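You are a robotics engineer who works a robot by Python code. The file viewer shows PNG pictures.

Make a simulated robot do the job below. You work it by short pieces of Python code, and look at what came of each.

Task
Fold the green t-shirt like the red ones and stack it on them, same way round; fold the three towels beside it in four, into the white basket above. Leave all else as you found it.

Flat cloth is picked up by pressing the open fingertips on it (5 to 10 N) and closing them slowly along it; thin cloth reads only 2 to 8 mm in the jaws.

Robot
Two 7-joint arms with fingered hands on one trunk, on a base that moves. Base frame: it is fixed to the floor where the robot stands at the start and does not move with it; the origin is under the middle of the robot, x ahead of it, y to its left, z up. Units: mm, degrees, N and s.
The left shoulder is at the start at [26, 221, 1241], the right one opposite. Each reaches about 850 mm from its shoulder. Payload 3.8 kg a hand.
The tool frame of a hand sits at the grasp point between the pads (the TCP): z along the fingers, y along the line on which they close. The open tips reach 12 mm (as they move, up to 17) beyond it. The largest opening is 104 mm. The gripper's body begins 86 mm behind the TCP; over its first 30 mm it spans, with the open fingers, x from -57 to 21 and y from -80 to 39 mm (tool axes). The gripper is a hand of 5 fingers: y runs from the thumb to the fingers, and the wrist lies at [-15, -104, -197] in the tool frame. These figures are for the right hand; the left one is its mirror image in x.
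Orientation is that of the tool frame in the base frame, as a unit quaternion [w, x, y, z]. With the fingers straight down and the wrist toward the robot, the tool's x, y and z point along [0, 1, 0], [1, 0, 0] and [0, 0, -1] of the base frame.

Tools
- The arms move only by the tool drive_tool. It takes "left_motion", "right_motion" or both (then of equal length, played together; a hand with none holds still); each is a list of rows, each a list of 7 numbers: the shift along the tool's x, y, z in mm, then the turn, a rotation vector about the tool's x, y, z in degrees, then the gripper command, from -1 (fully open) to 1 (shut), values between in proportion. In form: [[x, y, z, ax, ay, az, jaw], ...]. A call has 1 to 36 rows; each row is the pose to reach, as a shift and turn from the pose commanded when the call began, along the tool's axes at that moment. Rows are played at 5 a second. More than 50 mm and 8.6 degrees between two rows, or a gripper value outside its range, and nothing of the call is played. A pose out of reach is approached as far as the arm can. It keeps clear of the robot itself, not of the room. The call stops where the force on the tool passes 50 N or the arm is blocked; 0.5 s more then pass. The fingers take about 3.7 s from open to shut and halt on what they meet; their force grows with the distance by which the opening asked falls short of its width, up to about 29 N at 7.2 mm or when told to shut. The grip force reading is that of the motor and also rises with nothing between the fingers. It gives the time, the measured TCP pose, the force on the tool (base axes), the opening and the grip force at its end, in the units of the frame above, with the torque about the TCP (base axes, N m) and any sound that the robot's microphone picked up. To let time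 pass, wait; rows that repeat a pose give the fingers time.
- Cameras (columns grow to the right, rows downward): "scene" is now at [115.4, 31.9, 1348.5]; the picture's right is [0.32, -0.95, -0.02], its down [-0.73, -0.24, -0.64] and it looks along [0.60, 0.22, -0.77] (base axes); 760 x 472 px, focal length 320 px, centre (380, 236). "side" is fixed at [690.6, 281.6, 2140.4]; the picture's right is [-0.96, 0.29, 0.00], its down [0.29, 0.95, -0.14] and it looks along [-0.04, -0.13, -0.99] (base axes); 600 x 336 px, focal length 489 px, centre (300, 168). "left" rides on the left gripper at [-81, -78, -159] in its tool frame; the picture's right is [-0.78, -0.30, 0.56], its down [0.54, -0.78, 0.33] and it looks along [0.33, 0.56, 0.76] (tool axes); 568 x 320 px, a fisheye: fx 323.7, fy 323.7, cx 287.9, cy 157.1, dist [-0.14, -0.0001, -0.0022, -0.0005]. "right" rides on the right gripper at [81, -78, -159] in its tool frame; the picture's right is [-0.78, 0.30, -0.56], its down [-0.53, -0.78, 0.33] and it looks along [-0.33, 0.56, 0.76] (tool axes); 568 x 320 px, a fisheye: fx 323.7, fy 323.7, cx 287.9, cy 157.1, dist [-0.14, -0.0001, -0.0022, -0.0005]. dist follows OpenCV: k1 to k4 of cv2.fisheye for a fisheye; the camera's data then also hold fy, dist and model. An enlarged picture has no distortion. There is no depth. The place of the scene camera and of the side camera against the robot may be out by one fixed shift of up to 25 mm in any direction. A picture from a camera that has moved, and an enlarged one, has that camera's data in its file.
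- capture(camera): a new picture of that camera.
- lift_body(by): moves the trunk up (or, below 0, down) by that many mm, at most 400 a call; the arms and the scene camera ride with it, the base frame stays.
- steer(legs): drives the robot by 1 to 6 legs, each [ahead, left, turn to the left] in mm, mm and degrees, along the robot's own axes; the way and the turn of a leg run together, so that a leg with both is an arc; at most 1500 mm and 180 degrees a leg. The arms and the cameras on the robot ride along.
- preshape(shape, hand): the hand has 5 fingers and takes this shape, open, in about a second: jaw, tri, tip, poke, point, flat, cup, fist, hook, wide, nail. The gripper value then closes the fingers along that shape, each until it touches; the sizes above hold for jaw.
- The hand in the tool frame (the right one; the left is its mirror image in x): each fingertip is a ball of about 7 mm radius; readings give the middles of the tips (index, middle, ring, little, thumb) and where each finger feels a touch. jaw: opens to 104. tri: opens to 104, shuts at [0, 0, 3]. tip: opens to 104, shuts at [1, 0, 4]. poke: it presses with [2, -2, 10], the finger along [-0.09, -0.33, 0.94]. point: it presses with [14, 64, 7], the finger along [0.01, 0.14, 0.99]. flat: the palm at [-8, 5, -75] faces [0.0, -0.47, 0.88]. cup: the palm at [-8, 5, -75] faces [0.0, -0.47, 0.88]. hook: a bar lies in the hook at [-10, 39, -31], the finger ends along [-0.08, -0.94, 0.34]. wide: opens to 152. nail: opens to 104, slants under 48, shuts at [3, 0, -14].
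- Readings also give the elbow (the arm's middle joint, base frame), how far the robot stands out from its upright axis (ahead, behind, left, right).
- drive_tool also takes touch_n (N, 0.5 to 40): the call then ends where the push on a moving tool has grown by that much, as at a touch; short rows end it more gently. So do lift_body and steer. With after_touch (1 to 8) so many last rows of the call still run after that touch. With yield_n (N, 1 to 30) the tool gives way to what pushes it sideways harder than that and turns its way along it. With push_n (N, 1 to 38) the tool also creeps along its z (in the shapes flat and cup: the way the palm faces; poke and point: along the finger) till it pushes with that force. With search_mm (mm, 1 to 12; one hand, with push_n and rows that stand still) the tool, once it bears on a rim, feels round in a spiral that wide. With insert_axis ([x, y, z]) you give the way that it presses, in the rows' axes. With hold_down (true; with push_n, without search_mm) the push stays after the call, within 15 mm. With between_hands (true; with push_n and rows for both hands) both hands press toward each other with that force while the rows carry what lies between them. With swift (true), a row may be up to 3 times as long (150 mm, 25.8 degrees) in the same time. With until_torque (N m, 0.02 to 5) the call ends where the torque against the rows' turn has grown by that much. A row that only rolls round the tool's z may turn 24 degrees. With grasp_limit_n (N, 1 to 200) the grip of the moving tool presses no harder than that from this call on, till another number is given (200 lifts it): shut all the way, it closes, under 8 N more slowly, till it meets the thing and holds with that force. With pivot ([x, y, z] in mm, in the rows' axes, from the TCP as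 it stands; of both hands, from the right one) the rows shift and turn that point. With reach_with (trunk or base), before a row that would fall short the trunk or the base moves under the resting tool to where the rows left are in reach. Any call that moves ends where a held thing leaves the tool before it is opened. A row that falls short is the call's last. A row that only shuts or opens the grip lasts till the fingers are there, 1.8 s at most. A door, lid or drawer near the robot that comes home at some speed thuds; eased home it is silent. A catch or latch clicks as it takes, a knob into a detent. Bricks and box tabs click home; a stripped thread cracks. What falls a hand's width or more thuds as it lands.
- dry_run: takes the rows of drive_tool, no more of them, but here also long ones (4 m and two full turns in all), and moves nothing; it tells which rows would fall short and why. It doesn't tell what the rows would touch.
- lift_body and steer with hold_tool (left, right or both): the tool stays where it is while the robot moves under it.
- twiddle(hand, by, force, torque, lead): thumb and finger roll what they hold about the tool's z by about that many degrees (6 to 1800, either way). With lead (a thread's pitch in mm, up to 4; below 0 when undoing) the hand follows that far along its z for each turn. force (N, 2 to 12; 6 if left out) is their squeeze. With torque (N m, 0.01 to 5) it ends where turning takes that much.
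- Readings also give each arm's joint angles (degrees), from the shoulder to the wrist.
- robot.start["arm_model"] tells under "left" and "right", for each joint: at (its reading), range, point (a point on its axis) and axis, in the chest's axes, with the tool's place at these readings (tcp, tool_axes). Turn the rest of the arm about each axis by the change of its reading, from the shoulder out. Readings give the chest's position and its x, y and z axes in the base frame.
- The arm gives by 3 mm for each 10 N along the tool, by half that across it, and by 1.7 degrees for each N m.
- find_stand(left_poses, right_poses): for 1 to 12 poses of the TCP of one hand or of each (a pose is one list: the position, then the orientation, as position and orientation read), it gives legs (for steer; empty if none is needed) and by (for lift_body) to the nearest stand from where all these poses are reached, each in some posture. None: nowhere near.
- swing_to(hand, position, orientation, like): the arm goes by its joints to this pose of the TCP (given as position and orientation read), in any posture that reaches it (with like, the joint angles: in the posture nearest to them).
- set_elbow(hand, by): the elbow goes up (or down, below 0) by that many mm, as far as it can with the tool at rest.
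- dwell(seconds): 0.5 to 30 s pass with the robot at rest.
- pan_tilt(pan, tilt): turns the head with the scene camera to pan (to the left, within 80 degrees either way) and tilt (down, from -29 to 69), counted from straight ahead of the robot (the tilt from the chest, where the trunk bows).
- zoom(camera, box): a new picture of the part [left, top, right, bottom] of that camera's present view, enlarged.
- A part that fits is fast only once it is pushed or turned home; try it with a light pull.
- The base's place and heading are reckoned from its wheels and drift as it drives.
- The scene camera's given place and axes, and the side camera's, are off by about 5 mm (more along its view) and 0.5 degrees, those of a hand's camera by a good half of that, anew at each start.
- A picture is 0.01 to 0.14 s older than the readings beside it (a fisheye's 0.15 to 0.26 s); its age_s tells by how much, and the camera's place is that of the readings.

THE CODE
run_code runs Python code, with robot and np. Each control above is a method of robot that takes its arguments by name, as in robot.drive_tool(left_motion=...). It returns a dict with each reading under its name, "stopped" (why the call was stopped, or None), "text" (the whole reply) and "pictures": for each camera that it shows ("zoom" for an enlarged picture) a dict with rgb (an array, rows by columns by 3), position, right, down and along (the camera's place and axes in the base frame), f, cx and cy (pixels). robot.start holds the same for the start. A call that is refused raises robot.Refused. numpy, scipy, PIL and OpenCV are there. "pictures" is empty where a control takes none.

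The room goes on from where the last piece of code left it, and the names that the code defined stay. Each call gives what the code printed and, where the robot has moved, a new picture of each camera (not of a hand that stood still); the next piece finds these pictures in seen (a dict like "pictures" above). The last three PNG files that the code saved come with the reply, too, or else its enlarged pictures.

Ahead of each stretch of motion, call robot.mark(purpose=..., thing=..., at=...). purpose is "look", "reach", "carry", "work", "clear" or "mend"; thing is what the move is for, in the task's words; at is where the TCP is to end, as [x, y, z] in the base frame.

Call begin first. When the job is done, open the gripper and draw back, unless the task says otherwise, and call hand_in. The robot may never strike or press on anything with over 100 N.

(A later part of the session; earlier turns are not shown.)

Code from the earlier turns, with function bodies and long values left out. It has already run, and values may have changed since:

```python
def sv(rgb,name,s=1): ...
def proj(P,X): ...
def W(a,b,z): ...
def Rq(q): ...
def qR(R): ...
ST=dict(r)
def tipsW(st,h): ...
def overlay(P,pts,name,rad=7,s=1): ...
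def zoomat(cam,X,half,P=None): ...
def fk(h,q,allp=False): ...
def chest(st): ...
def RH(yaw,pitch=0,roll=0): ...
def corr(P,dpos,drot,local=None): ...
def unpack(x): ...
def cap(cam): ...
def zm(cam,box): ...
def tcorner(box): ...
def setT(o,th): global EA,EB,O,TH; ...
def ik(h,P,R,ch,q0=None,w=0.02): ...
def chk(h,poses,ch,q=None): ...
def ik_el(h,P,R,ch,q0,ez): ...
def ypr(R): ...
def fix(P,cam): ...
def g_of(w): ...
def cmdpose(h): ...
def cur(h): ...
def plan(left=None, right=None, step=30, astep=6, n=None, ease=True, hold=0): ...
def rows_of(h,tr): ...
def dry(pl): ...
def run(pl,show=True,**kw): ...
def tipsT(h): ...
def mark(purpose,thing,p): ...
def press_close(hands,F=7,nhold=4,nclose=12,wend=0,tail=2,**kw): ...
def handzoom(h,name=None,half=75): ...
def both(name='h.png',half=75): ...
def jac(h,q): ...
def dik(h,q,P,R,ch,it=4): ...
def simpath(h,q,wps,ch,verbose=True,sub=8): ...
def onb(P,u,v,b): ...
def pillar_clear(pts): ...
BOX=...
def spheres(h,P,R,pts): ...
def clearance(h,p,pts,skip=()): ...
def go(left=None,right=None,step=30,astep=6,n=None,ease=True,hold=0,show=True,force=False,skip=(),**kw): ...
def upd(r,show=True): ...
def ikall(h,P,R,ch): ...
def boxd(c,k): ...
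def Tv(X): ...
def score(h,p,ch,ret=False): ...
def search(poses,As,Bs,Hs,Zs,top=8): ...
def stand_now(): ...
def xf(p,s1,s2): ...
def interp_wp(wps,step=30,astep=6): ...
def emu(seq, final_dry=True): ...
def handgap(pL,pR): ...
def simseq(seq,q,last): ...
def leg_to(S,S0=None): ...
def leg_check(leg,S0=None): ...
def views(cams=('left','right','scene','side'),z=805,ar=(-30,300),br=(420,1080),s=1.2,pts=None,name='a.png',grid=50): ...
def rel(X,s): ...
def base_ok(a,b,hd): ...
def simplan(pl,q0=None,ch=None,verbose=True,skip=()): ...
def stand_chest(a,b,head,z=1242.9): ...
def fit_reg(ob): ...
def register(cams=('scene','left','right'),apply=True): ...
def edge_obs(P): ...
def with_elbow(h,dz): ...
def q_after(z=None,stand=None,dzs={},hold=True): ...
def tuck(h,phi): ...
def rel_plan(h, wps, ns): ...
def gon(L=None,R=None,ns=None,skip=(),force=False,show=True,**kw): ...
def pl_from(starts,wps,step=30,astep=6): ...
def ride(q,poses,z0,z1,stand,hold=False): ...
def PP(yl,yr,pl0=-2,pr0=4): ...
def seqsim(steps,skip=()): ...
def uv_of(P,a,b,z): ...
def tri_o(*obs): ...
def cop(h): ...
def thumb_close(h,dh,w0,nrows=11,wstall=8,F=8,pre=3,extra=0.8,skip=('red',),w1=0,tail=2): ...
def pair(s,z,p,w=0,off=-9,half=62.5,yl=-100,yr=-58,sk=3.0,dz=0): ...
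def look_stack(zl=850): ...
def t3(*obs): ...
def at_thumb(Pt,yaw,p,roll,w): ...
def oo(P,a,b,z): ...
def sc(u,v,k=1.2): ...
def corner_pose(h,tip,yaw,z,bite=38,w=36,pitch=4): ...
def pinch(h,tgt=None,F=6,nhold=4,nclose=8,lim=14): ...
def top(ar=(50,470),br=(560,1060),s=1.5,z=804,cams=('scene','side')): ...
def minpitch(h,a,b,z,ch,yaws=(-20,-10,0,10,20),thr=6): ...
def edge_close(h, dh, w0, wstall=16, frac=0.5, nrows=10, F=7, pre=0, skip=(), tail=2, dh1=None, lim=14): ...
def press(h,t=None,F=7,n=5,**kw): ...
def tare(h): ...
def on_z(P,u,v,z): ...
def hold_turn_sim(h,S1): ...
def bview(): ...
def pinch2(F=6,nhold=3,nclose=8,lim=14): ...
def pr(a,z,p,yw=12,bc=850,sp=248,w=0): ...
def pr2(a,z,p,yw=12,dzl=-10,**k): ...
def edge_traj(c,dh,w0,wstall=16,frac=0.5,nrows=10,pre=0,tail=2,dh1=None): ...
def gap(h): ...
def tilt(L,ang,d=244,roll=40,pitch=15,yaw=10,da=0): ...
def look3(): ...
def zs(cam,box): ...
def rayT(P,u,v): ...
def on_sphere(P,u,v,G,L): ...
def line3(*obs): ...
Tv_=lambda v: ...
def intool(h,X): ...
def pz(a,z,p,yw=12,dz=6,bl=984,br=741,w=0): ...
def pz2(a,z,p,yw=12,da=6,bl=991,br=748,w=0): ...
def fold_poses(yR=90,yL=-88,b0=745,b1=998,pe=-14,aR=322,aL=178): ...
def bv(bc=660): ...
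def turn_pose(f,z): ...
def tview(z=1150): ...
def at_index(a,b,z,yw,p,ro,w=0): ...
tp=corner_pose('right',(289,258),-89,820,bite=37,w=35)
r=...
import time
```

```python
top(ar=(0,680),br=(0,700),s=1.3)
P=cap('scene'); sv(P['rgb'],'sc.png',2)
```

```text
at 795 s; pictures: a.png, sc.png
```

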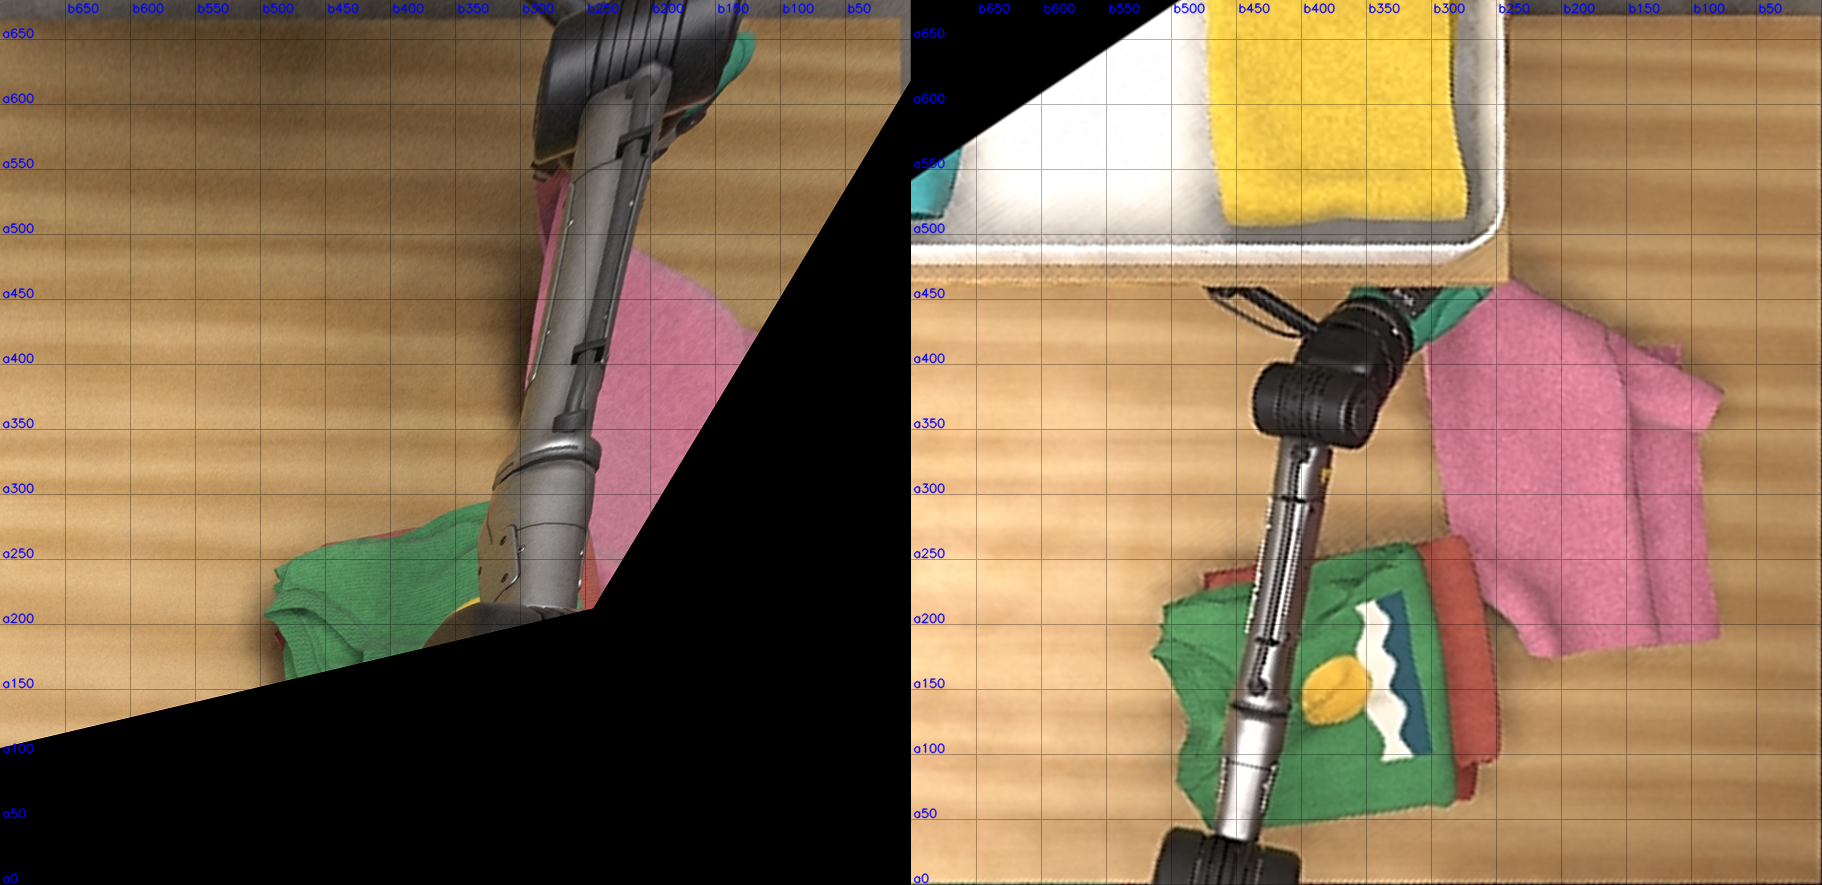

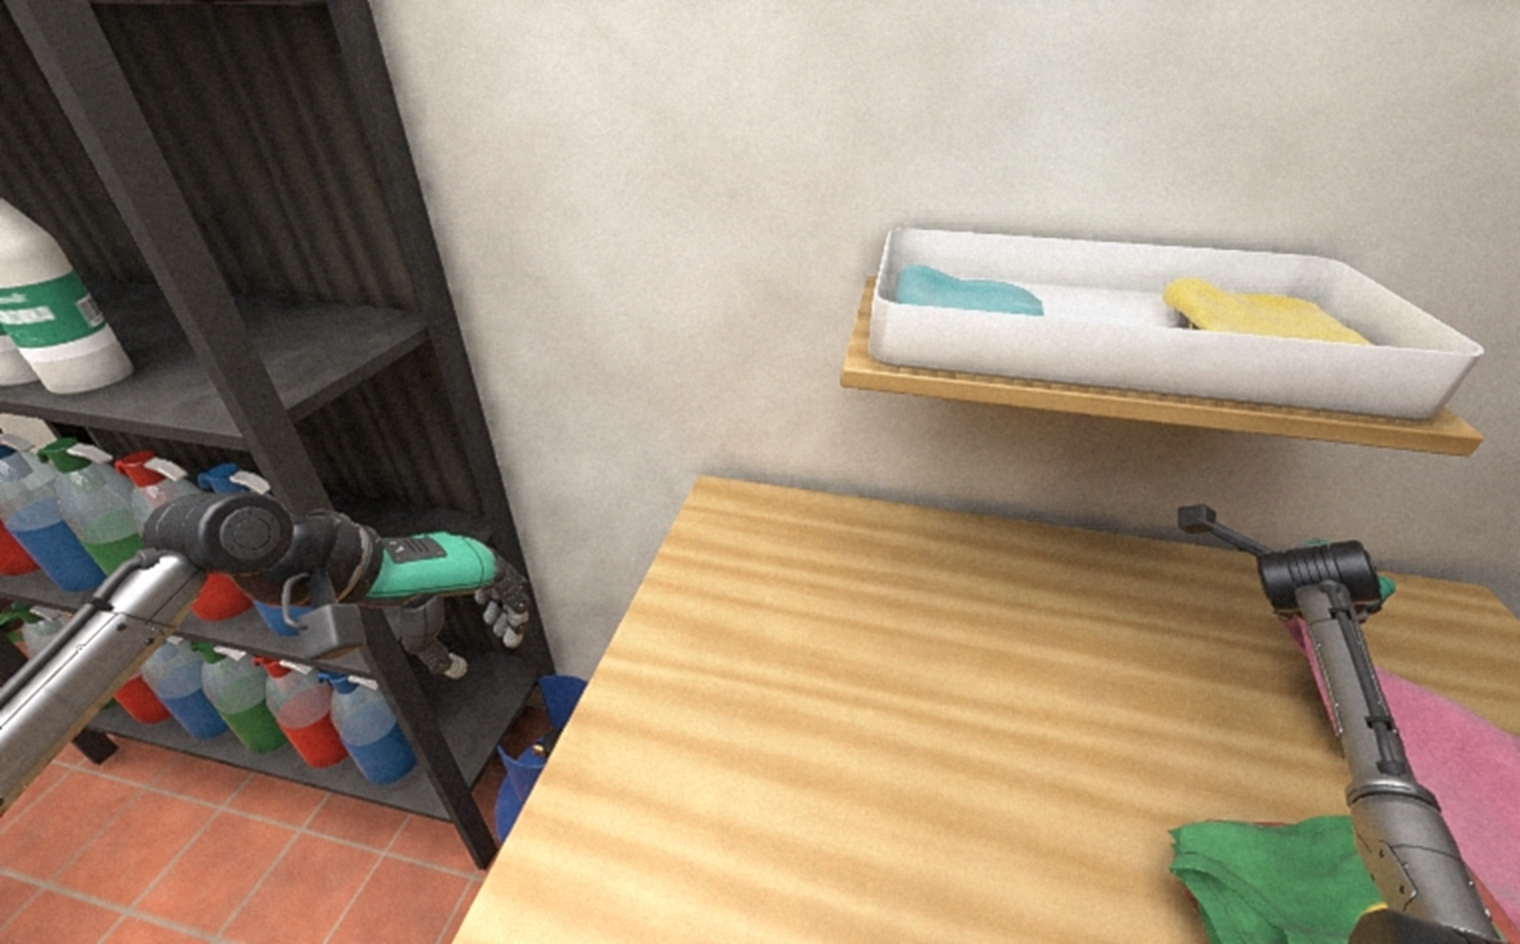

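```python
for wps in [[(545,345,858,-38,24,0,0),(570,420,856,-30,27,0,0),(560,540,858,-22,26,0,0)],
            [(560,345,856,-38,28,0,0),(590,420,852,-30,32,0,0),(580,540,856,-22,30,0,0)],
            ]:
    pl=plan(None,wps,20,5,None,True,0)
    print(simplan(pl)); print(dry(pl))
```

```text
sim r err 0 limit margin 35(j4) end q [ 35  14  13  51 -42 -36  54] elb [  64  559 1040] {'shelf': (54, 'hand6')}
(True, {'right': array([ 35.1,  14. ,  13. ,  51.3, -42. , -35.8,  54.3])})
dry: 15 rows; every row is in reach
True
sim r err 2 limit margin 10(j4) end q [ 40  15  12  40 -56 -30  68] elb [  82  565 1057] {'shelf': (56, 'hand6'), 'table': (62, 'hand3')}
(True, {'right': array([ 40.4,  14.5,  12.3,  40.4, -56.2, -30. ,  67.8])})
dry: 16 rows; every row is in reach
True
at 795 s; pictures: scene, side
```

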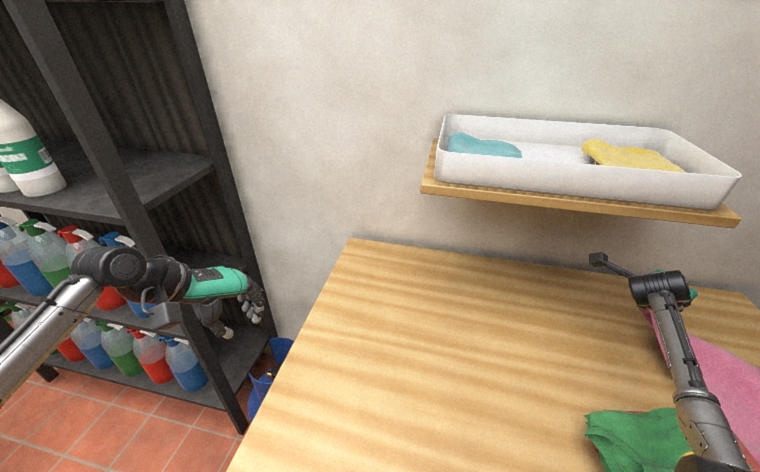

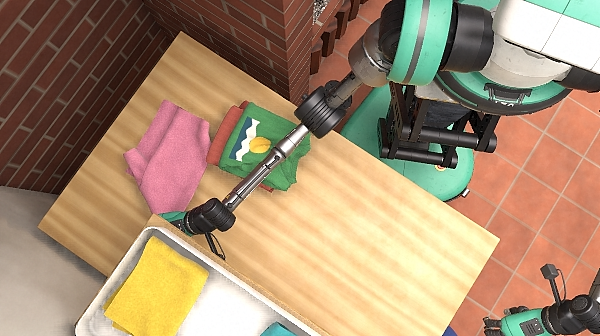

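```python
mark('carry','pink towel',(585,430,855))
r=go(None,[(560,345,857,-38,27,0,0),(585,430,855,-29,31,0,0)],step=18,astep=5)
top(ar=(0,680),br=(0,700),s=1.3)
```

```text
sim r err 0 limit margin 21(j4) end q [ 44  24  12  29 -60 -27  78] elb [ 101  525 1081] {'shelf': (55, 'hand6'), 'table': (66, 'hand3')}
dry: 11 rows; every row is in reach
t 797.9 stopped: None
  l T [ 189.7 1095.1  939.8] ypr [-29.9   2.   -0.1] F [-0.3 -0.   0.3] w 33.8 g 0.0 q [ 39  32 -33  89  63 -70 -28] elb [-223 1156 1071]
  r T [584.2 430.4 855.2] ypr [-28.8  31.    0.3] F [ 0.1 -0.5 -0.5] w 3.0 g 14.0 q [ 42  24  12  31 -58 -27  77] elb [  98  525 1077]
at 798 s; pictures: scene, right, side, a.png
```

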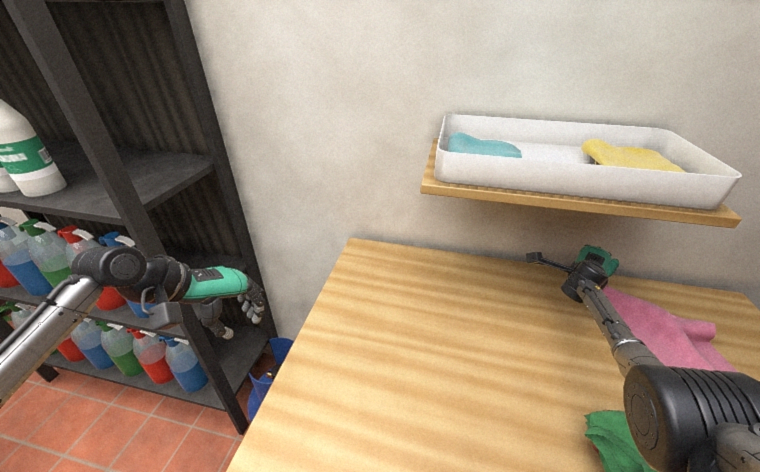

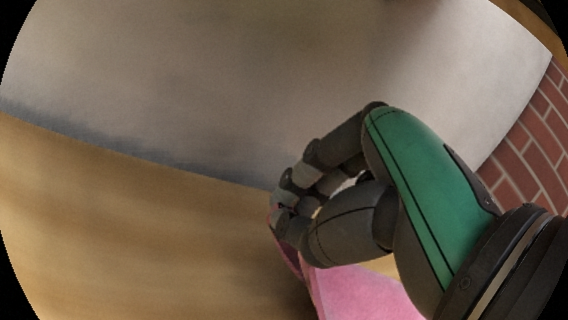

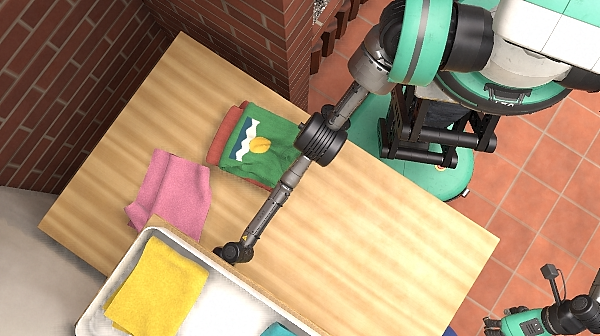

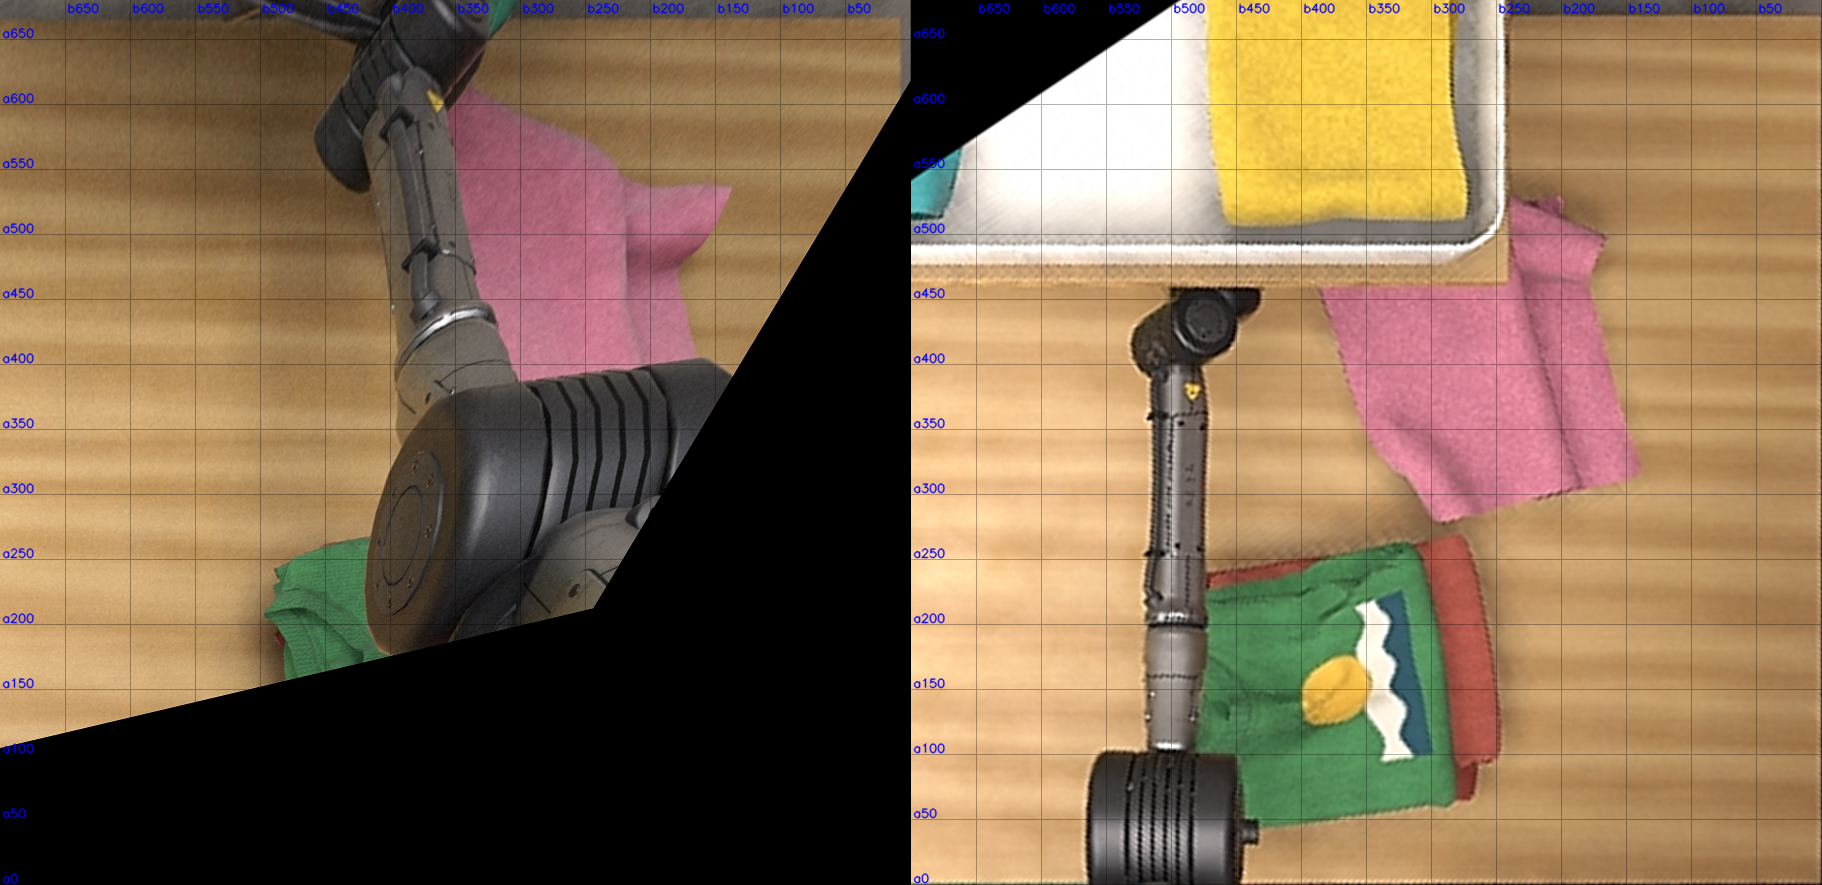

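```python
mark('carry','pink towel',(480,780,852))
r=go(None,[(560,540,855,-18,27,0,0),(520,660,854,-5,21,0,0),(480,780,852,8,15,0,0)],step=24,astep=5)
top(ar=(0,680),br=(200,1060),s=1.1)
```

```text
sim r err 0 limit margin 28(j2) end q [ 32   5  -3  65 -14 -45  25] elb [  34  604 1022] {'table': (67, 'hand3')}
dry: 17 rows; every row is in reach
t 801.8 stopped: None
  l T [ 189.7 1094.8  939.5] ypr [-29.9   2.   -0.1] F [ 0.  -0.1  0.3] w 33.8 g 0.1 q [ 39  32 -33  89  63 -70 -28] elb [-223 1156 1071]
  r T [479.9 779.3 851.5] ypr [ 7.9 15.1 -0.2] F [ 0.3 -0.8 -0.2] w 3.0 g 14.3 q [ 33  12 -13  65 -10 -46  34] elb [  47  578 1028]
at 802 s; pictures: scene, right, side, a.png
```

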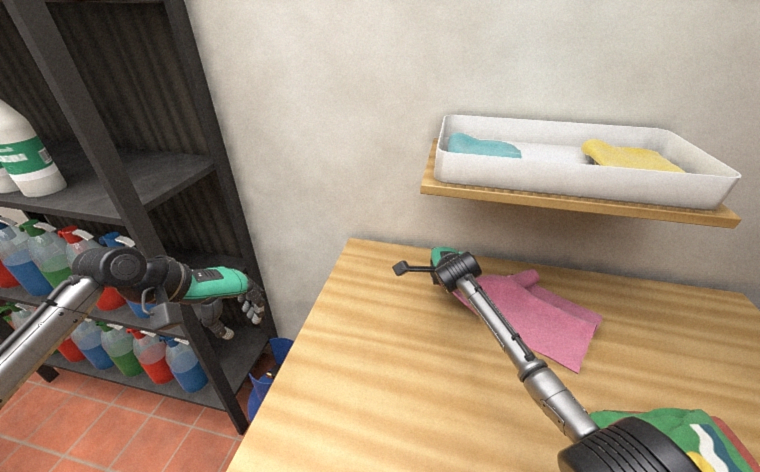

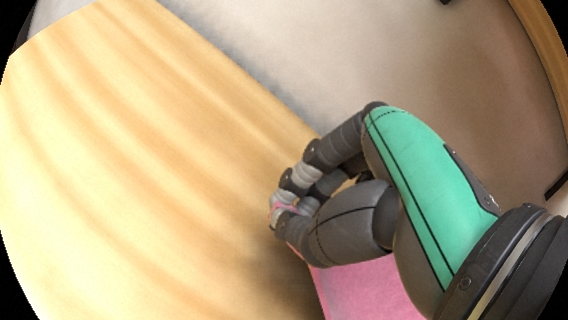

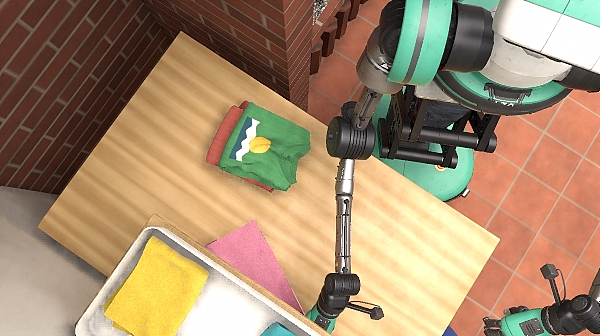

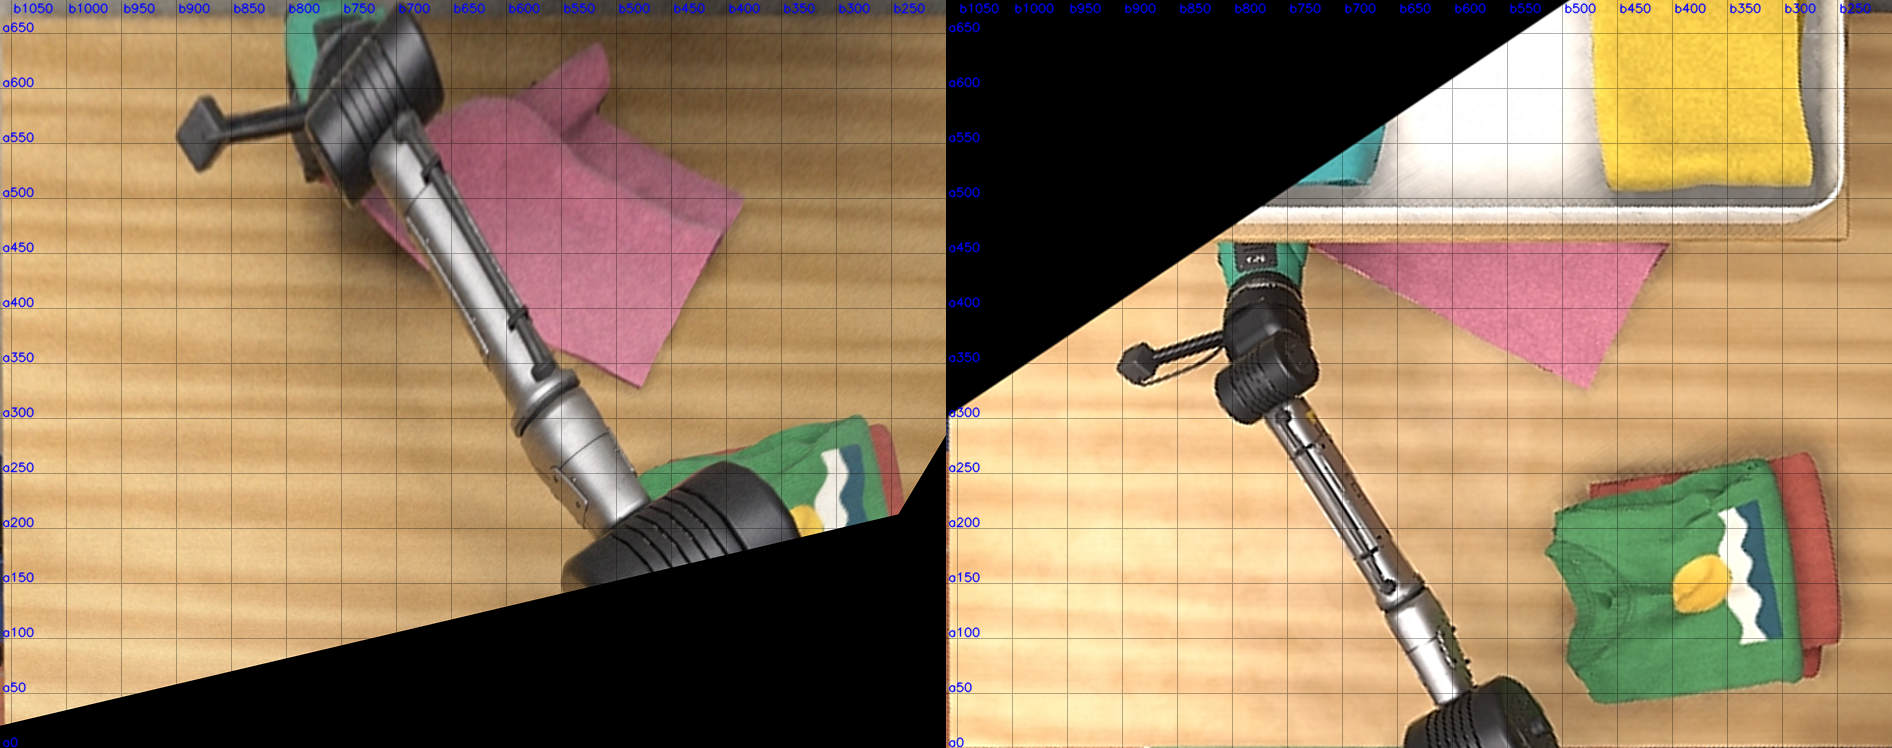

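```python
mark('carry','pink towel',(300,955,826))
r=go(None,[(425,860,846,16,10,0,0),(345,925,836,20,6,0,0),(300,955,826,20,4,0,0)],step=22,astep=5)
top(ar=(100,680),br=(400,1060),s=1.4)
sv(handzoom('right',half=100)['rgb'],'h.png')
```

```text
sim r err 0 limit margin 19(j2) end q [ 27  -4 -27  73 -15 -62  36] elb [ -12  644 1008] {'table': (49, 'hand0')}
sim arms gap 42 ('hand0', 'hand4', 13)
dry: 14 rows; every row is in reach
t 805.0 stopped: None
  l T [ 189.7 1095.3  939.8] ypr [-29.9   2.   -0.1] F [-0.1 -0.1  0.1] w 33.8 g 0.1 q [ 39  32 -33  89  63 -70 -28] elb [-223 1156 1072]
  r T [298.8 954.5 826.5] ypr [20.2  3.8  0. ] F [ 0.8 -0.6 -0.1] w 3.0 g 13.9 q [ 32   5 -40  74  -6 -64  47] elb [  25  616 1020]
at 805 s; pictures: scene, right, side, a.png, h.png
```

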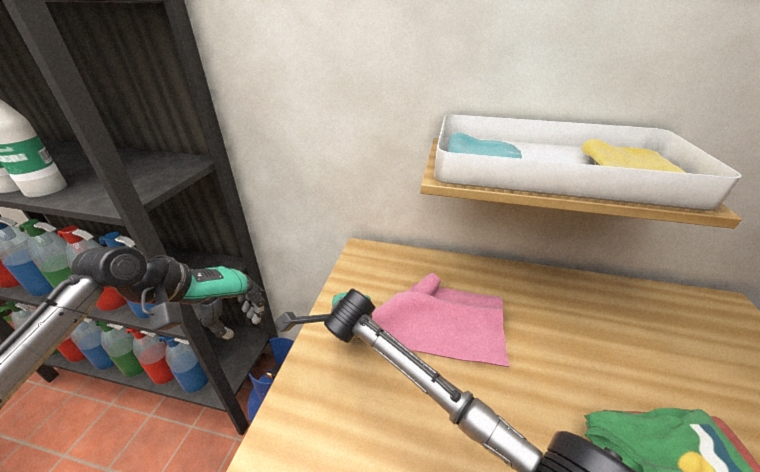

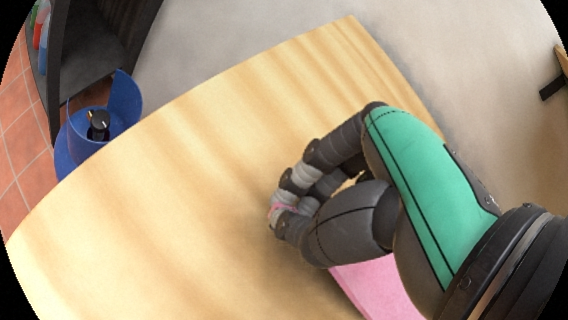

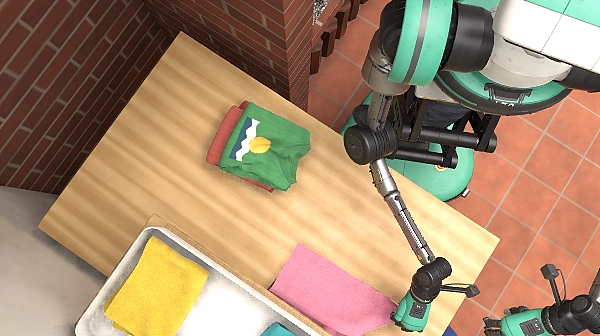

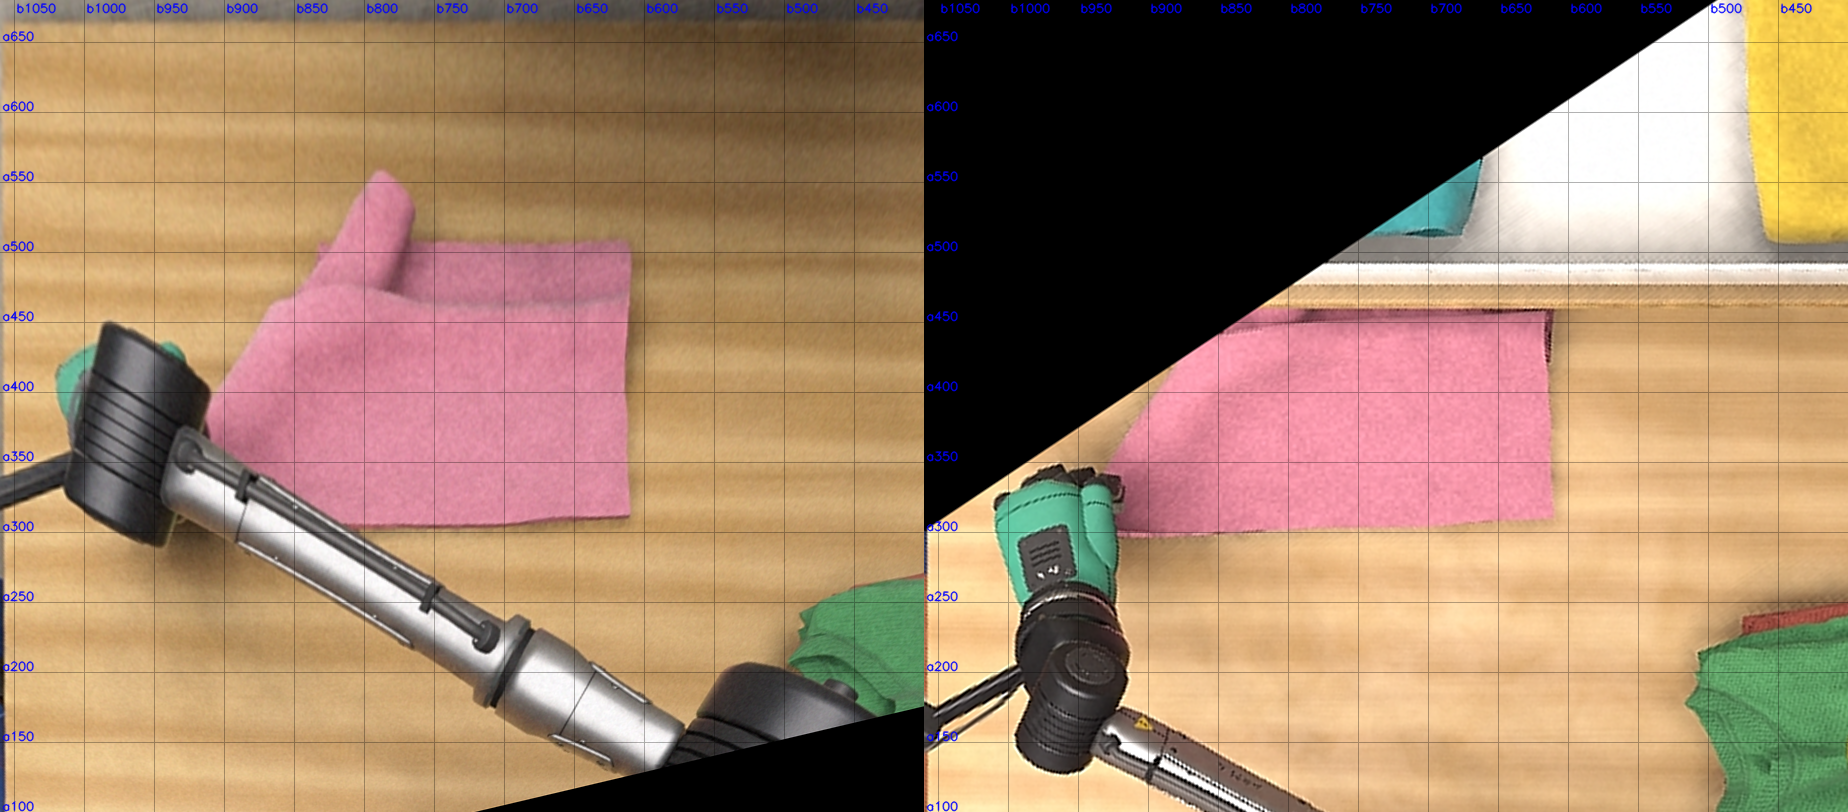

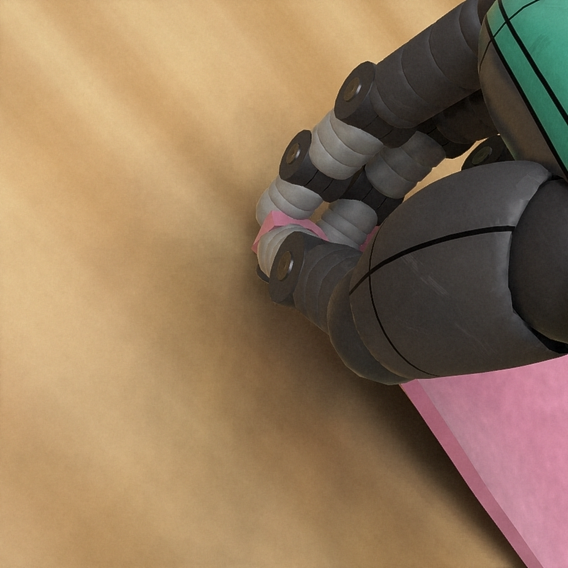

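```python
pR=corner_pose('right',(312,613),30,860); print(pR)
L=[cur('left'),cur('left'),(195,1090,938,-30,2,0,36),(225,1050,920,-30,3,0,36),(270,985,880,-30,4,0,36)]
R=[(299,956,825,20,4,0,18),(299,958,828,20,4,0,36),(296,940,872,20,4,0,36),(300,780,890,24,4,0,36),(pR[0]-8,pR[1]-2,862,30,4,0,36)]
mark('reach','pink towel',pR[:3])
r=gon(L,R,[2,2,2,5,6],skip=('table',))
top(ar=(150,600),br=(540,1060),s=1.7)
both(half=90)
```

```text
(np.float64(322.0083302491977), np.float64(621.6650635094611), 860, 30, 4, 0, 36)
sim l err 0 limit margin 36(j2) end q [ 43  14 -42  71  52 -58 -26] elb [-153 1086 1058] {}
sim r err 0 limit margin 27(j2) end q [ -8  57  -6 110  39 -46  21] elb [ -27  334 1096] {'pillar': (-38, 'upper'), 'red2': (67, 'upper')}
sim arms gap 40 ('hand0', 'hand4', 3)
Traceback (most recent call last):
  File "code382", line 5, in <module>
    r=gon(L,R,[2,2,2,5,6],skip=('table',))
  File "code92", line 14, in gon
    if not ok and not force: raise RuntimeError('too near the room')
                             ^^^^^^^^^^^^^^^^^^^^^^^^^^^^^^^^^^^^^^^
RuntimeError: too near the room
at 805 s; pictures: none, as the robot has not moved
```

```python
for hd in (0,5,10,15,20,25,30,35):
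    print(hd,[ (b,[int(base_ok(a,b,hd)) for a in (-300,-270,-241)]) for b in (744,780,820,860)])
print(ST['chest position'])
```

```text
0 [(744, [108, 79, 51]), (780, [107, 77, 48]), (820, [101, 72, 44]), (860, [100, 70, 41])]
5 [(744, [127, 97, 68]), (780, [120, 92, 67]), (820, [113, 83, 54]), (860, [110, 82, 54])]
10 [(744, [138, 115, 90]), (780, [131, 102, 74]), (820, [127, 99, 70]), (860, [115, 85, 57])]
15 [(744, [147, 124, 97]), (780, [146, 116, 87]), (820, [131, 102, 77]), (860, [124, 94, 65])]
20 [(744, [157, 137, 109]), (780, [150, 124, 100]), (820, [138, 109, 81]), (860, [122, 96, 74])]
25 [(744, [169, 147, 124]), (780, [157, 129, 103]), (820, [140, 116, 91]), (860, [122, 94, 68])]
30 [(744, [151, 151, 127]), (780, [161, 138, 111]), (820, [139, 113, 90]), (860, [123, 97, 69])]
35 [(744, [135, 135, 134]), (780, [160, 135, 114]), (820, [141, 114, 88]), (860, [114, 92, 75])]
[183.3, 46.7, 1262.9]
at 805 s; pictures: none, as the robot has not moved
```

```python
print(BOX)
def keyposes(bl,af=339):
    # bl: b of the towel's left end
    br=bl-350; K=[]
    K+=[('left',corner_pose('left',(300,bl),-30,815)),('right',corner_pose('right',(312,br),25,815))]
    for a,z,p in [(af+11,1124,25),(af-53,1058,20),(af-170,932,-3),(af-56,874,-18),(af-12,826,-24)]:
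        K+=[('left',(a,bl-18,z,-12,p,0,0)),('right',(a,br+18,z,12,p,0,0))]
    return K
def keyposes2(bl,af=339):
    br=bl-350
    return [('left',(af-132,br+15,815,-88,-5,0,40)),('right',(af-12,br+15,815,87,5,0,40)),
            ('left',(af-132,br+175,916+40,-88,0,0,0)),('right',(af-12,br+175,916+40,85,0,0,0)),
            ('left',(af-132,bl-15,842,-88,22,0,0)),('right',(af-12,bl-15,842,76,-14,0,0))]
t0=time.time()
for bl in (965,1030):
  for hd in (5,15,25):
    for b in (744,800,850):
        ch=stand_chest(-241,b,hd,z=1260)
        s1=[int(score(h,p,ch)) for h,p in keyposes(bl)]; s2=[int(score(h,p,ch)) for h,p in keyposes2(bl)]
        print(bl,hd,b,min(s1),s1,'|',s2)
print(time.time()-t0)
```

```text
{'pillar': ((-184, -600, 0), (-56, 326, 2500)), 'shelf': ((420, 328, 1106), (700, 830, 1132)), 'basket': ((424, 348, 1132), (436, 815, 1195)), 'table': ((0, 0, 770), (670, 1060, 800)), 'wall': ((685, -600, 0), (900, 3000, 2500)), 'rack': ((250, 1420, 0), (700, 3000, 2000)), 'grill': ((-900, -600, 0), (-184, 335, 800)), 'red': ((45, 258, 790), (270, 400, 882)), 'red2': ((45, 400, 790), (238, 520, 878)), 'bskR': ((424, 346, 1132), (678, 358, 1195)), 'bskL': ((424, 806, 1132), (678, 818, 1195)), 'bskF': ((666, 346, 1132), (680, 818, 1195))}
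965 5 744 13 [45, 27, 36, 28, 25, 17, 19, 13, 47, 25, 25, 20] | [23, 24, 51, 10, 38, -99]
965 5 800 11 [46, 33, 36, 27, 25, 16, 19, 11, 47, 27, 23, 20] | [10, 22, 50, 10, 41, -99]
965 5 850 11 [45, 39, 38, 28, 26, 17, 21, 11, 45, 30, 20, 20] | [-99, 18, 42, 10, 43, 3]
965 15 744 -99 [36, 24, 46, 19, 34, 9, 27, 5, 38, 22, -99, 20] | [7, 25, 43, 10, 27, -99]
965 15 800 -99 [37, 33, 46, 19, 34, 8, 27, 4, 38, 25, -99, 20] | [-99, 25, 35, 10, 32, 16]
965 15 850 -99 [37, 37, 48, 20, 35, 9, 29, 5, 32, 28, -99, 20] | [-99, 25, 28, 10, 34, 21]
965 25 744 -99 [24, 23, 49, 11, 44, 2, 36, -99, 27, 25, -99, 20] | [-99, 25, 28, 10, 8, 19]
965 25 800 -99 [26, 31, 42, 11, 43, 1, 36, -99, 21, 24, -99, 20] | [-99, 25, 21, 10, 18, 21]
965 25 850 -99 [23, 36, 36, 13, 43, 3, 37, -99, 15, 28, -99, 20] | [-99, 25, 13, 10, 21, 21]
1030 5 744 17 [42, 28, 39, 31, 27, 21, 21, 17, 46, 30, 23, 20] | [35, 23, 50, 10, 31, -99]
1030 5 800 13 [45, 34, 37, 28, 25, 18, 19, 13, 47, 32, 25, 20] | [25, 24, 51, 10, 37, -99]
1030 5 850 11 [46, 41, 36, 27, 25, 16, 19, 11, 47, 33, 24, 20] | [14, 23, 52, 10, 40, -99]
1030 15 744 -99 [33, 29, 49, 22, 37, 13, 29, 10, 37, 33, -99, 20] | [20, 25, 49, 10, 18, -99]
1030 15 800 -99 [36, 33, 47, 19, 34, 9, 27, 6, 38, 33, -99, 20] | [9, 25, 45, 10, 26, -99]
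1030 15 850 -99 [37, 40, 46, 18, 34, 8, 27, 4, 38, 32, -99, 20] | [-5, 25, 38, 10, 31, 10]
1030 25 744 -99 [19, 30, 49, 14, 47, 5, 38, 3, 25, 36, -99, 20] | [3, 25, 36, 10, -99, -99]
1030 25 800 -99 [24, 34, 49, 11, 44, 2, 36, -99, 27, 35, -99, 20] | [-99, 25, 29, 10, 5, 16]
1030 25 850 -99 [26, 37, 44, 11, 43, 1, 35, -99, 23, 31, -99, 20] | [-99, 25, 23, 10, 16, 29]
0.17617201805114746
at 805 s; pictures: none, as the robot has not moved
```

```python
s0=np.array(stand_now()); s1=np.array([s0[0],s0[1],5.0])
tL=np.array(corner_pose('left',(290,1030),-30,875)); tR=np.array(corner_pose('right',(308,680),25,875)); tL[:2]+=(-12,6); tR[:2]+=(-12,-5)
preL=xf(tL,s1,s0); preR=xf(tR,s1,s0); print(preL,preR)
def drape(af=339,bl=1012,br=698):
    P_=[(af-14,1140,25),(af+11,1124,25),(af+15,1108,25),(af+7,1092,25),(af-13,1076,23),(af-53,1058,20),(af-101,1012,13),(af-134,980,7),(af-167,932,-3),(af-111,912,-10),(af-56,874,-18),(af-30,848,-23),(af-12,826,-25)]
    return [(a,bl,z,-12,p,0,0) for a,z,p in P_],[(a,br,z,12,p,0,0) for a,z,p in P_]
dL,dR=drape()
q,po=seqsim([('move',[tuple(preL)],[(292,1022,826,22,4,0,0)],('table',)),
        ('move',None,[(292,1024,830,22,4,0,36),(290,1010,875,26,4,0,36),tuple(preR)],('table',)),
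        ('leg',s1),
        ('move',[corner_pose('left',(290,1030),-30,815)],[corner_pose('right',(308,680),25,815)],('table',)),
        ('move',[(280,1012,900,-20,8,0,0),(260,1012,1050,-12,18,0,0),(280,1012,1140,-12,25,0,0)],[(285,698,900,20,8,0,0),(260,698,1050,12,18,0,0),(280,698,1140,12,25,0,0)],('table',)),
        ('move',dL,dR,('table',))])
```

```text
[ 158.7 1191.7  875.    -9.9    4.     0.    36. ] [294.5 874.5 875.   45.1   4.    0.   36. ]
-- move 
sim l err 0 limit margin 45(j6) end q [ 27  39 -26  87  58 -56 -21] elb [-278 1164 1060] {}
sim r err 0 limit margin 17(j2) end q [ 40  -5 -42  57  -9 -60  49] elb [  29  677 1046] {}
sim arms gap 44 ('hand0', 'hand4', 0)
-- move 
sim r err 0 limit margin 17(j2) end q [ 26  26 -34  96  24 -61  16] elb [  40  509 1025] {}
sim l err 0 limit margin 57(j4) end q [ 27  39 -26  87  58 -56 -21] elb [-278 1164 1060] {}
-- leg [-241.2  744.1    5. ]
   base gap 68 {'pillar': (32, 'right', 'upper')}
   {'right': [307, 683, 875, 25, 4, 0, 36], 'left': [288, 1027, 875, -30, 4, 0, 36]}
-- move 
sim l err 0 limit margin 56(j2) end q [ 28  34 -29  75  58 -49 -28] elb [-120 1127 1046] {}
sim r err 0 limit margin 44(j2) end q [ 26  22 -36  84  22 -52  14] elb [ -58  445 1018] {'pillar': (32, 'upper')}
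-- move 
sim l err 0 limit margin 22(j4) end q [ 29  45 -10 120  44 -67  16] elb [-136 1180 1088] {}
sim r err 0 limit margin 16(j4) end q [ 35  21 -28 127   8 -89  31] elb [ -19  451 1042] {'pillar': (33, 'upper')}
-- move 
sim l err 0 limit margin 20(j4) end q [ 54  16 -38  42  40 -73  -6] elb [  -5 1048 1103] {}
sim r err 0 limit margin 16(j4) end q [ 46   4 -33  53  22 -79  16] elb [  23  539 1070] {'pillar': (36, 'upper'), 'shelf': (37, 'hand0'), 'basket': (27, 'hand0')}
at 805 s; pictures: none, as the robot has not moved
```

```python
mark('carry','pink towel',(292,1022,826))
r=go([tuple(preL)],[(292,1022,826,22,4,0,0)],step=22,skip=('table',),show=False)
mark('clear','pink towel',preR[:3])
r=gon(None,[(292,1023,826,22,4,0,18),(292,1025,829,22,4,0,36),(290,1016,868,25,4,0,36),(291,980,878,31,4,0,36),tuple(preR)],[2,2,2,2,4],skip=('table',))
top(ar=(150,600),br=(600,1100),s=1.7)
```

```text
sim l err 0 limit margin 46(j6) end q [ 28  39 -26  86  58 -56 -21] elb [-278 1162 1059] {}
sim r err 0 limit margin 18(j2) end q [ 40  -5 -42  57  -8 -60  49] elb [  28  678 1047] {}
sim arms gap 46 ('hand0', 'hand4', 0)
dry: 7 rows; every row is in reach
sim r err 0 limit margin 20(j2) end q [ 31  31 -41  96  27 -59  21] elb [  58  496 1042] {}
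dry: 12 rows; every row is in reach
t 809.9 stopped: None
  l T [ 158.4 1191.   875.1] ypr [-9.7  4.   0.3] F [0.1 0.  0.2] w 35.4 g 0.0 q [ 27  39 -26  86  58 -56 -21] elb [-279 1162 1059]
  r T [295.  873.6 875.3] ypr [45.2  4.   0.2] F [ 0.6 -0.2  0.2] w 36.2 g 0.1 q [ 32  32 -43  95  28 -58  23] elb [  63  493 1048]
at 810 s; pictures: scene, right, left, side, a.png
```

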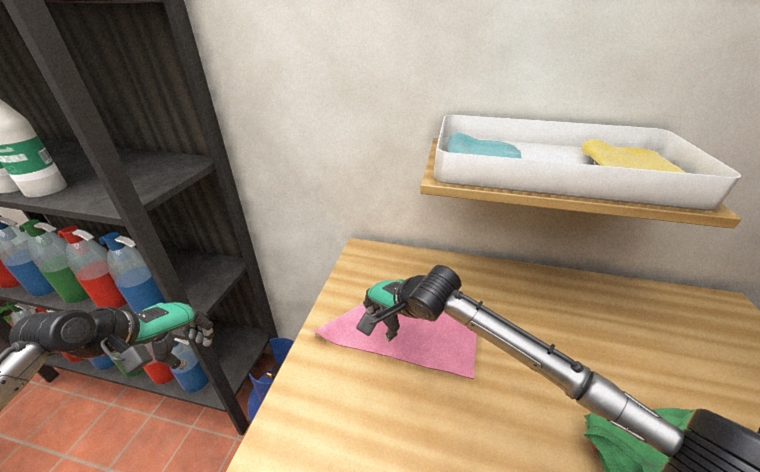

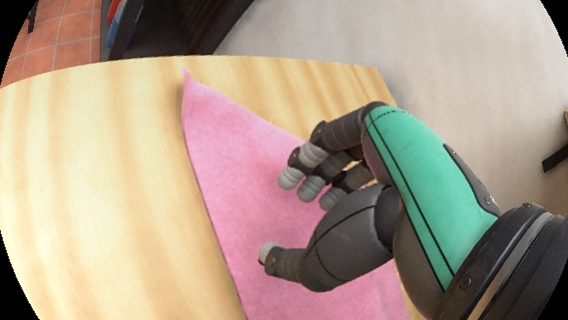

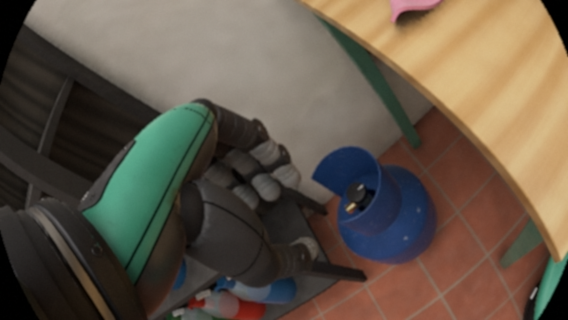

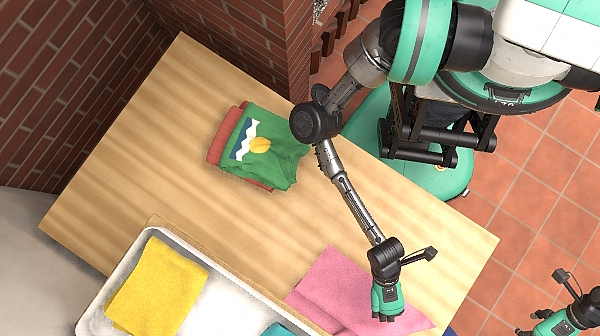

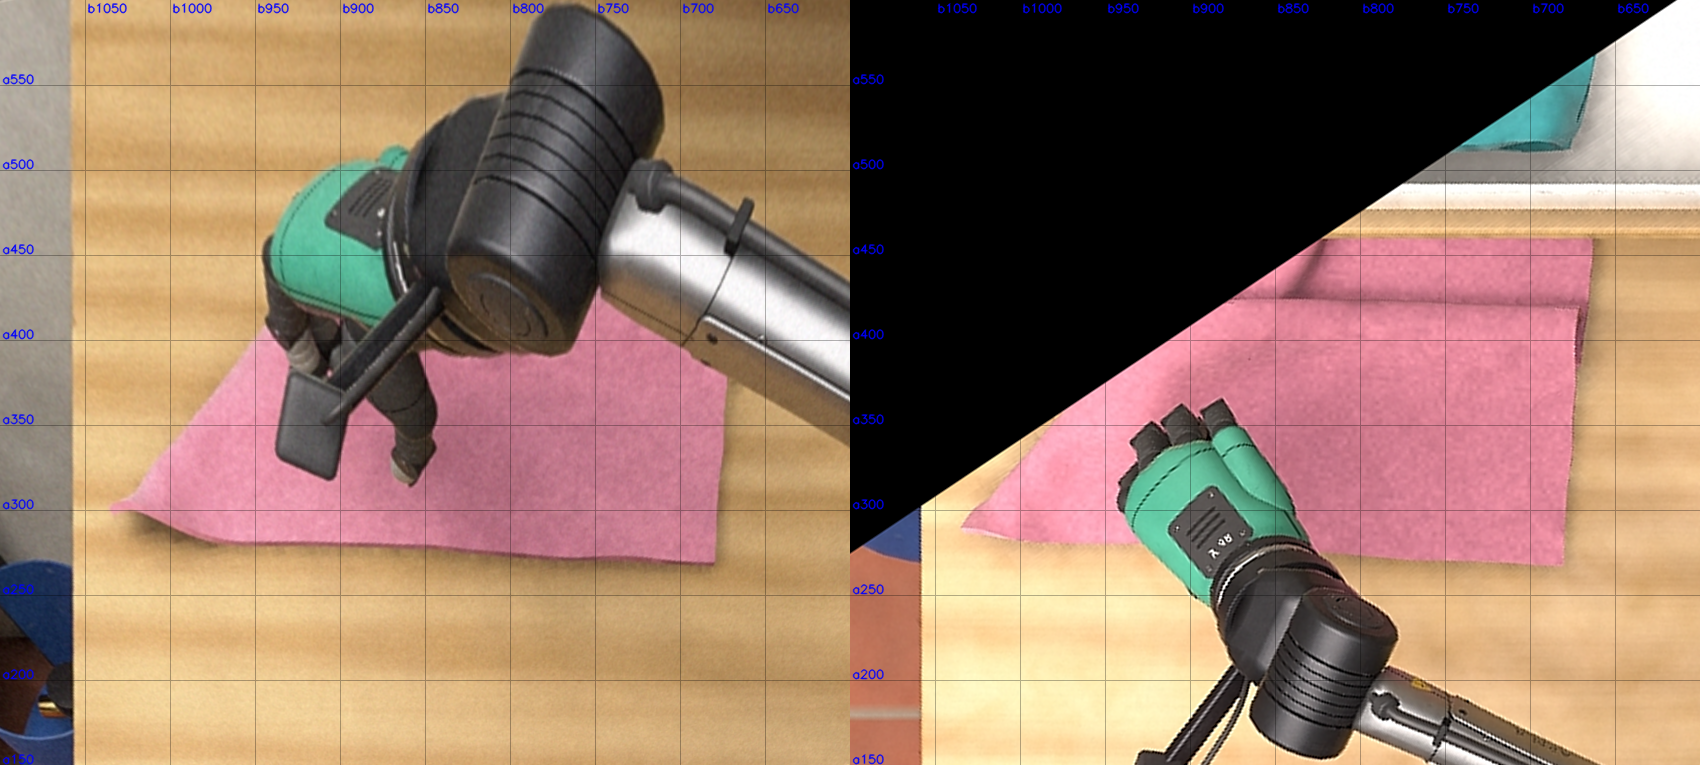

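```python
for leg in ([0,0,-20],[0,20,-20],[0,30,-20]): leg_check(leg)
P=cap('right'); uv=proj(P,np.array([W(300,1010,805)]))[0]; A=zs('right',[uv[0]-45,uv[1]-45,uv[0]+45,uv[1]+45])
P=cap('left'); uv=proj(P,np.array([W(300,1010,805)]))[0]; print(uv); B=zs('left',[uv[0]-45,0,uv[0]+45,90])
P=cap('scene'); uv=proj(P,np.array([W(310,1000,805)]))[0]; C=zs('scene',[uv[0]-35,uv[1]-35,uv[0]+35,uv[1]+35])
import cv2
sv(np.hstack([cv2.resize(x['rgb'],(600,600)) for x in (A,B,C)]),'h.png')
```

```text
leg [  0   0 -20] ends [-241.2  744.1    5.1] base gap 68 {'pillar': (10, 'right', 'upper')}
leg [  0  20 -20] ends [-246.4  763.3    5.1] base gap 74 {'pillar': (28, 'right', 'upper')}
leg [  0  30 -20] ends [-249.   772.9    5.1] base gap 76 {'pillar': (37, 'right', 'upper')}
[399.6  21.1]
at 810 s; pictures: h.png
```

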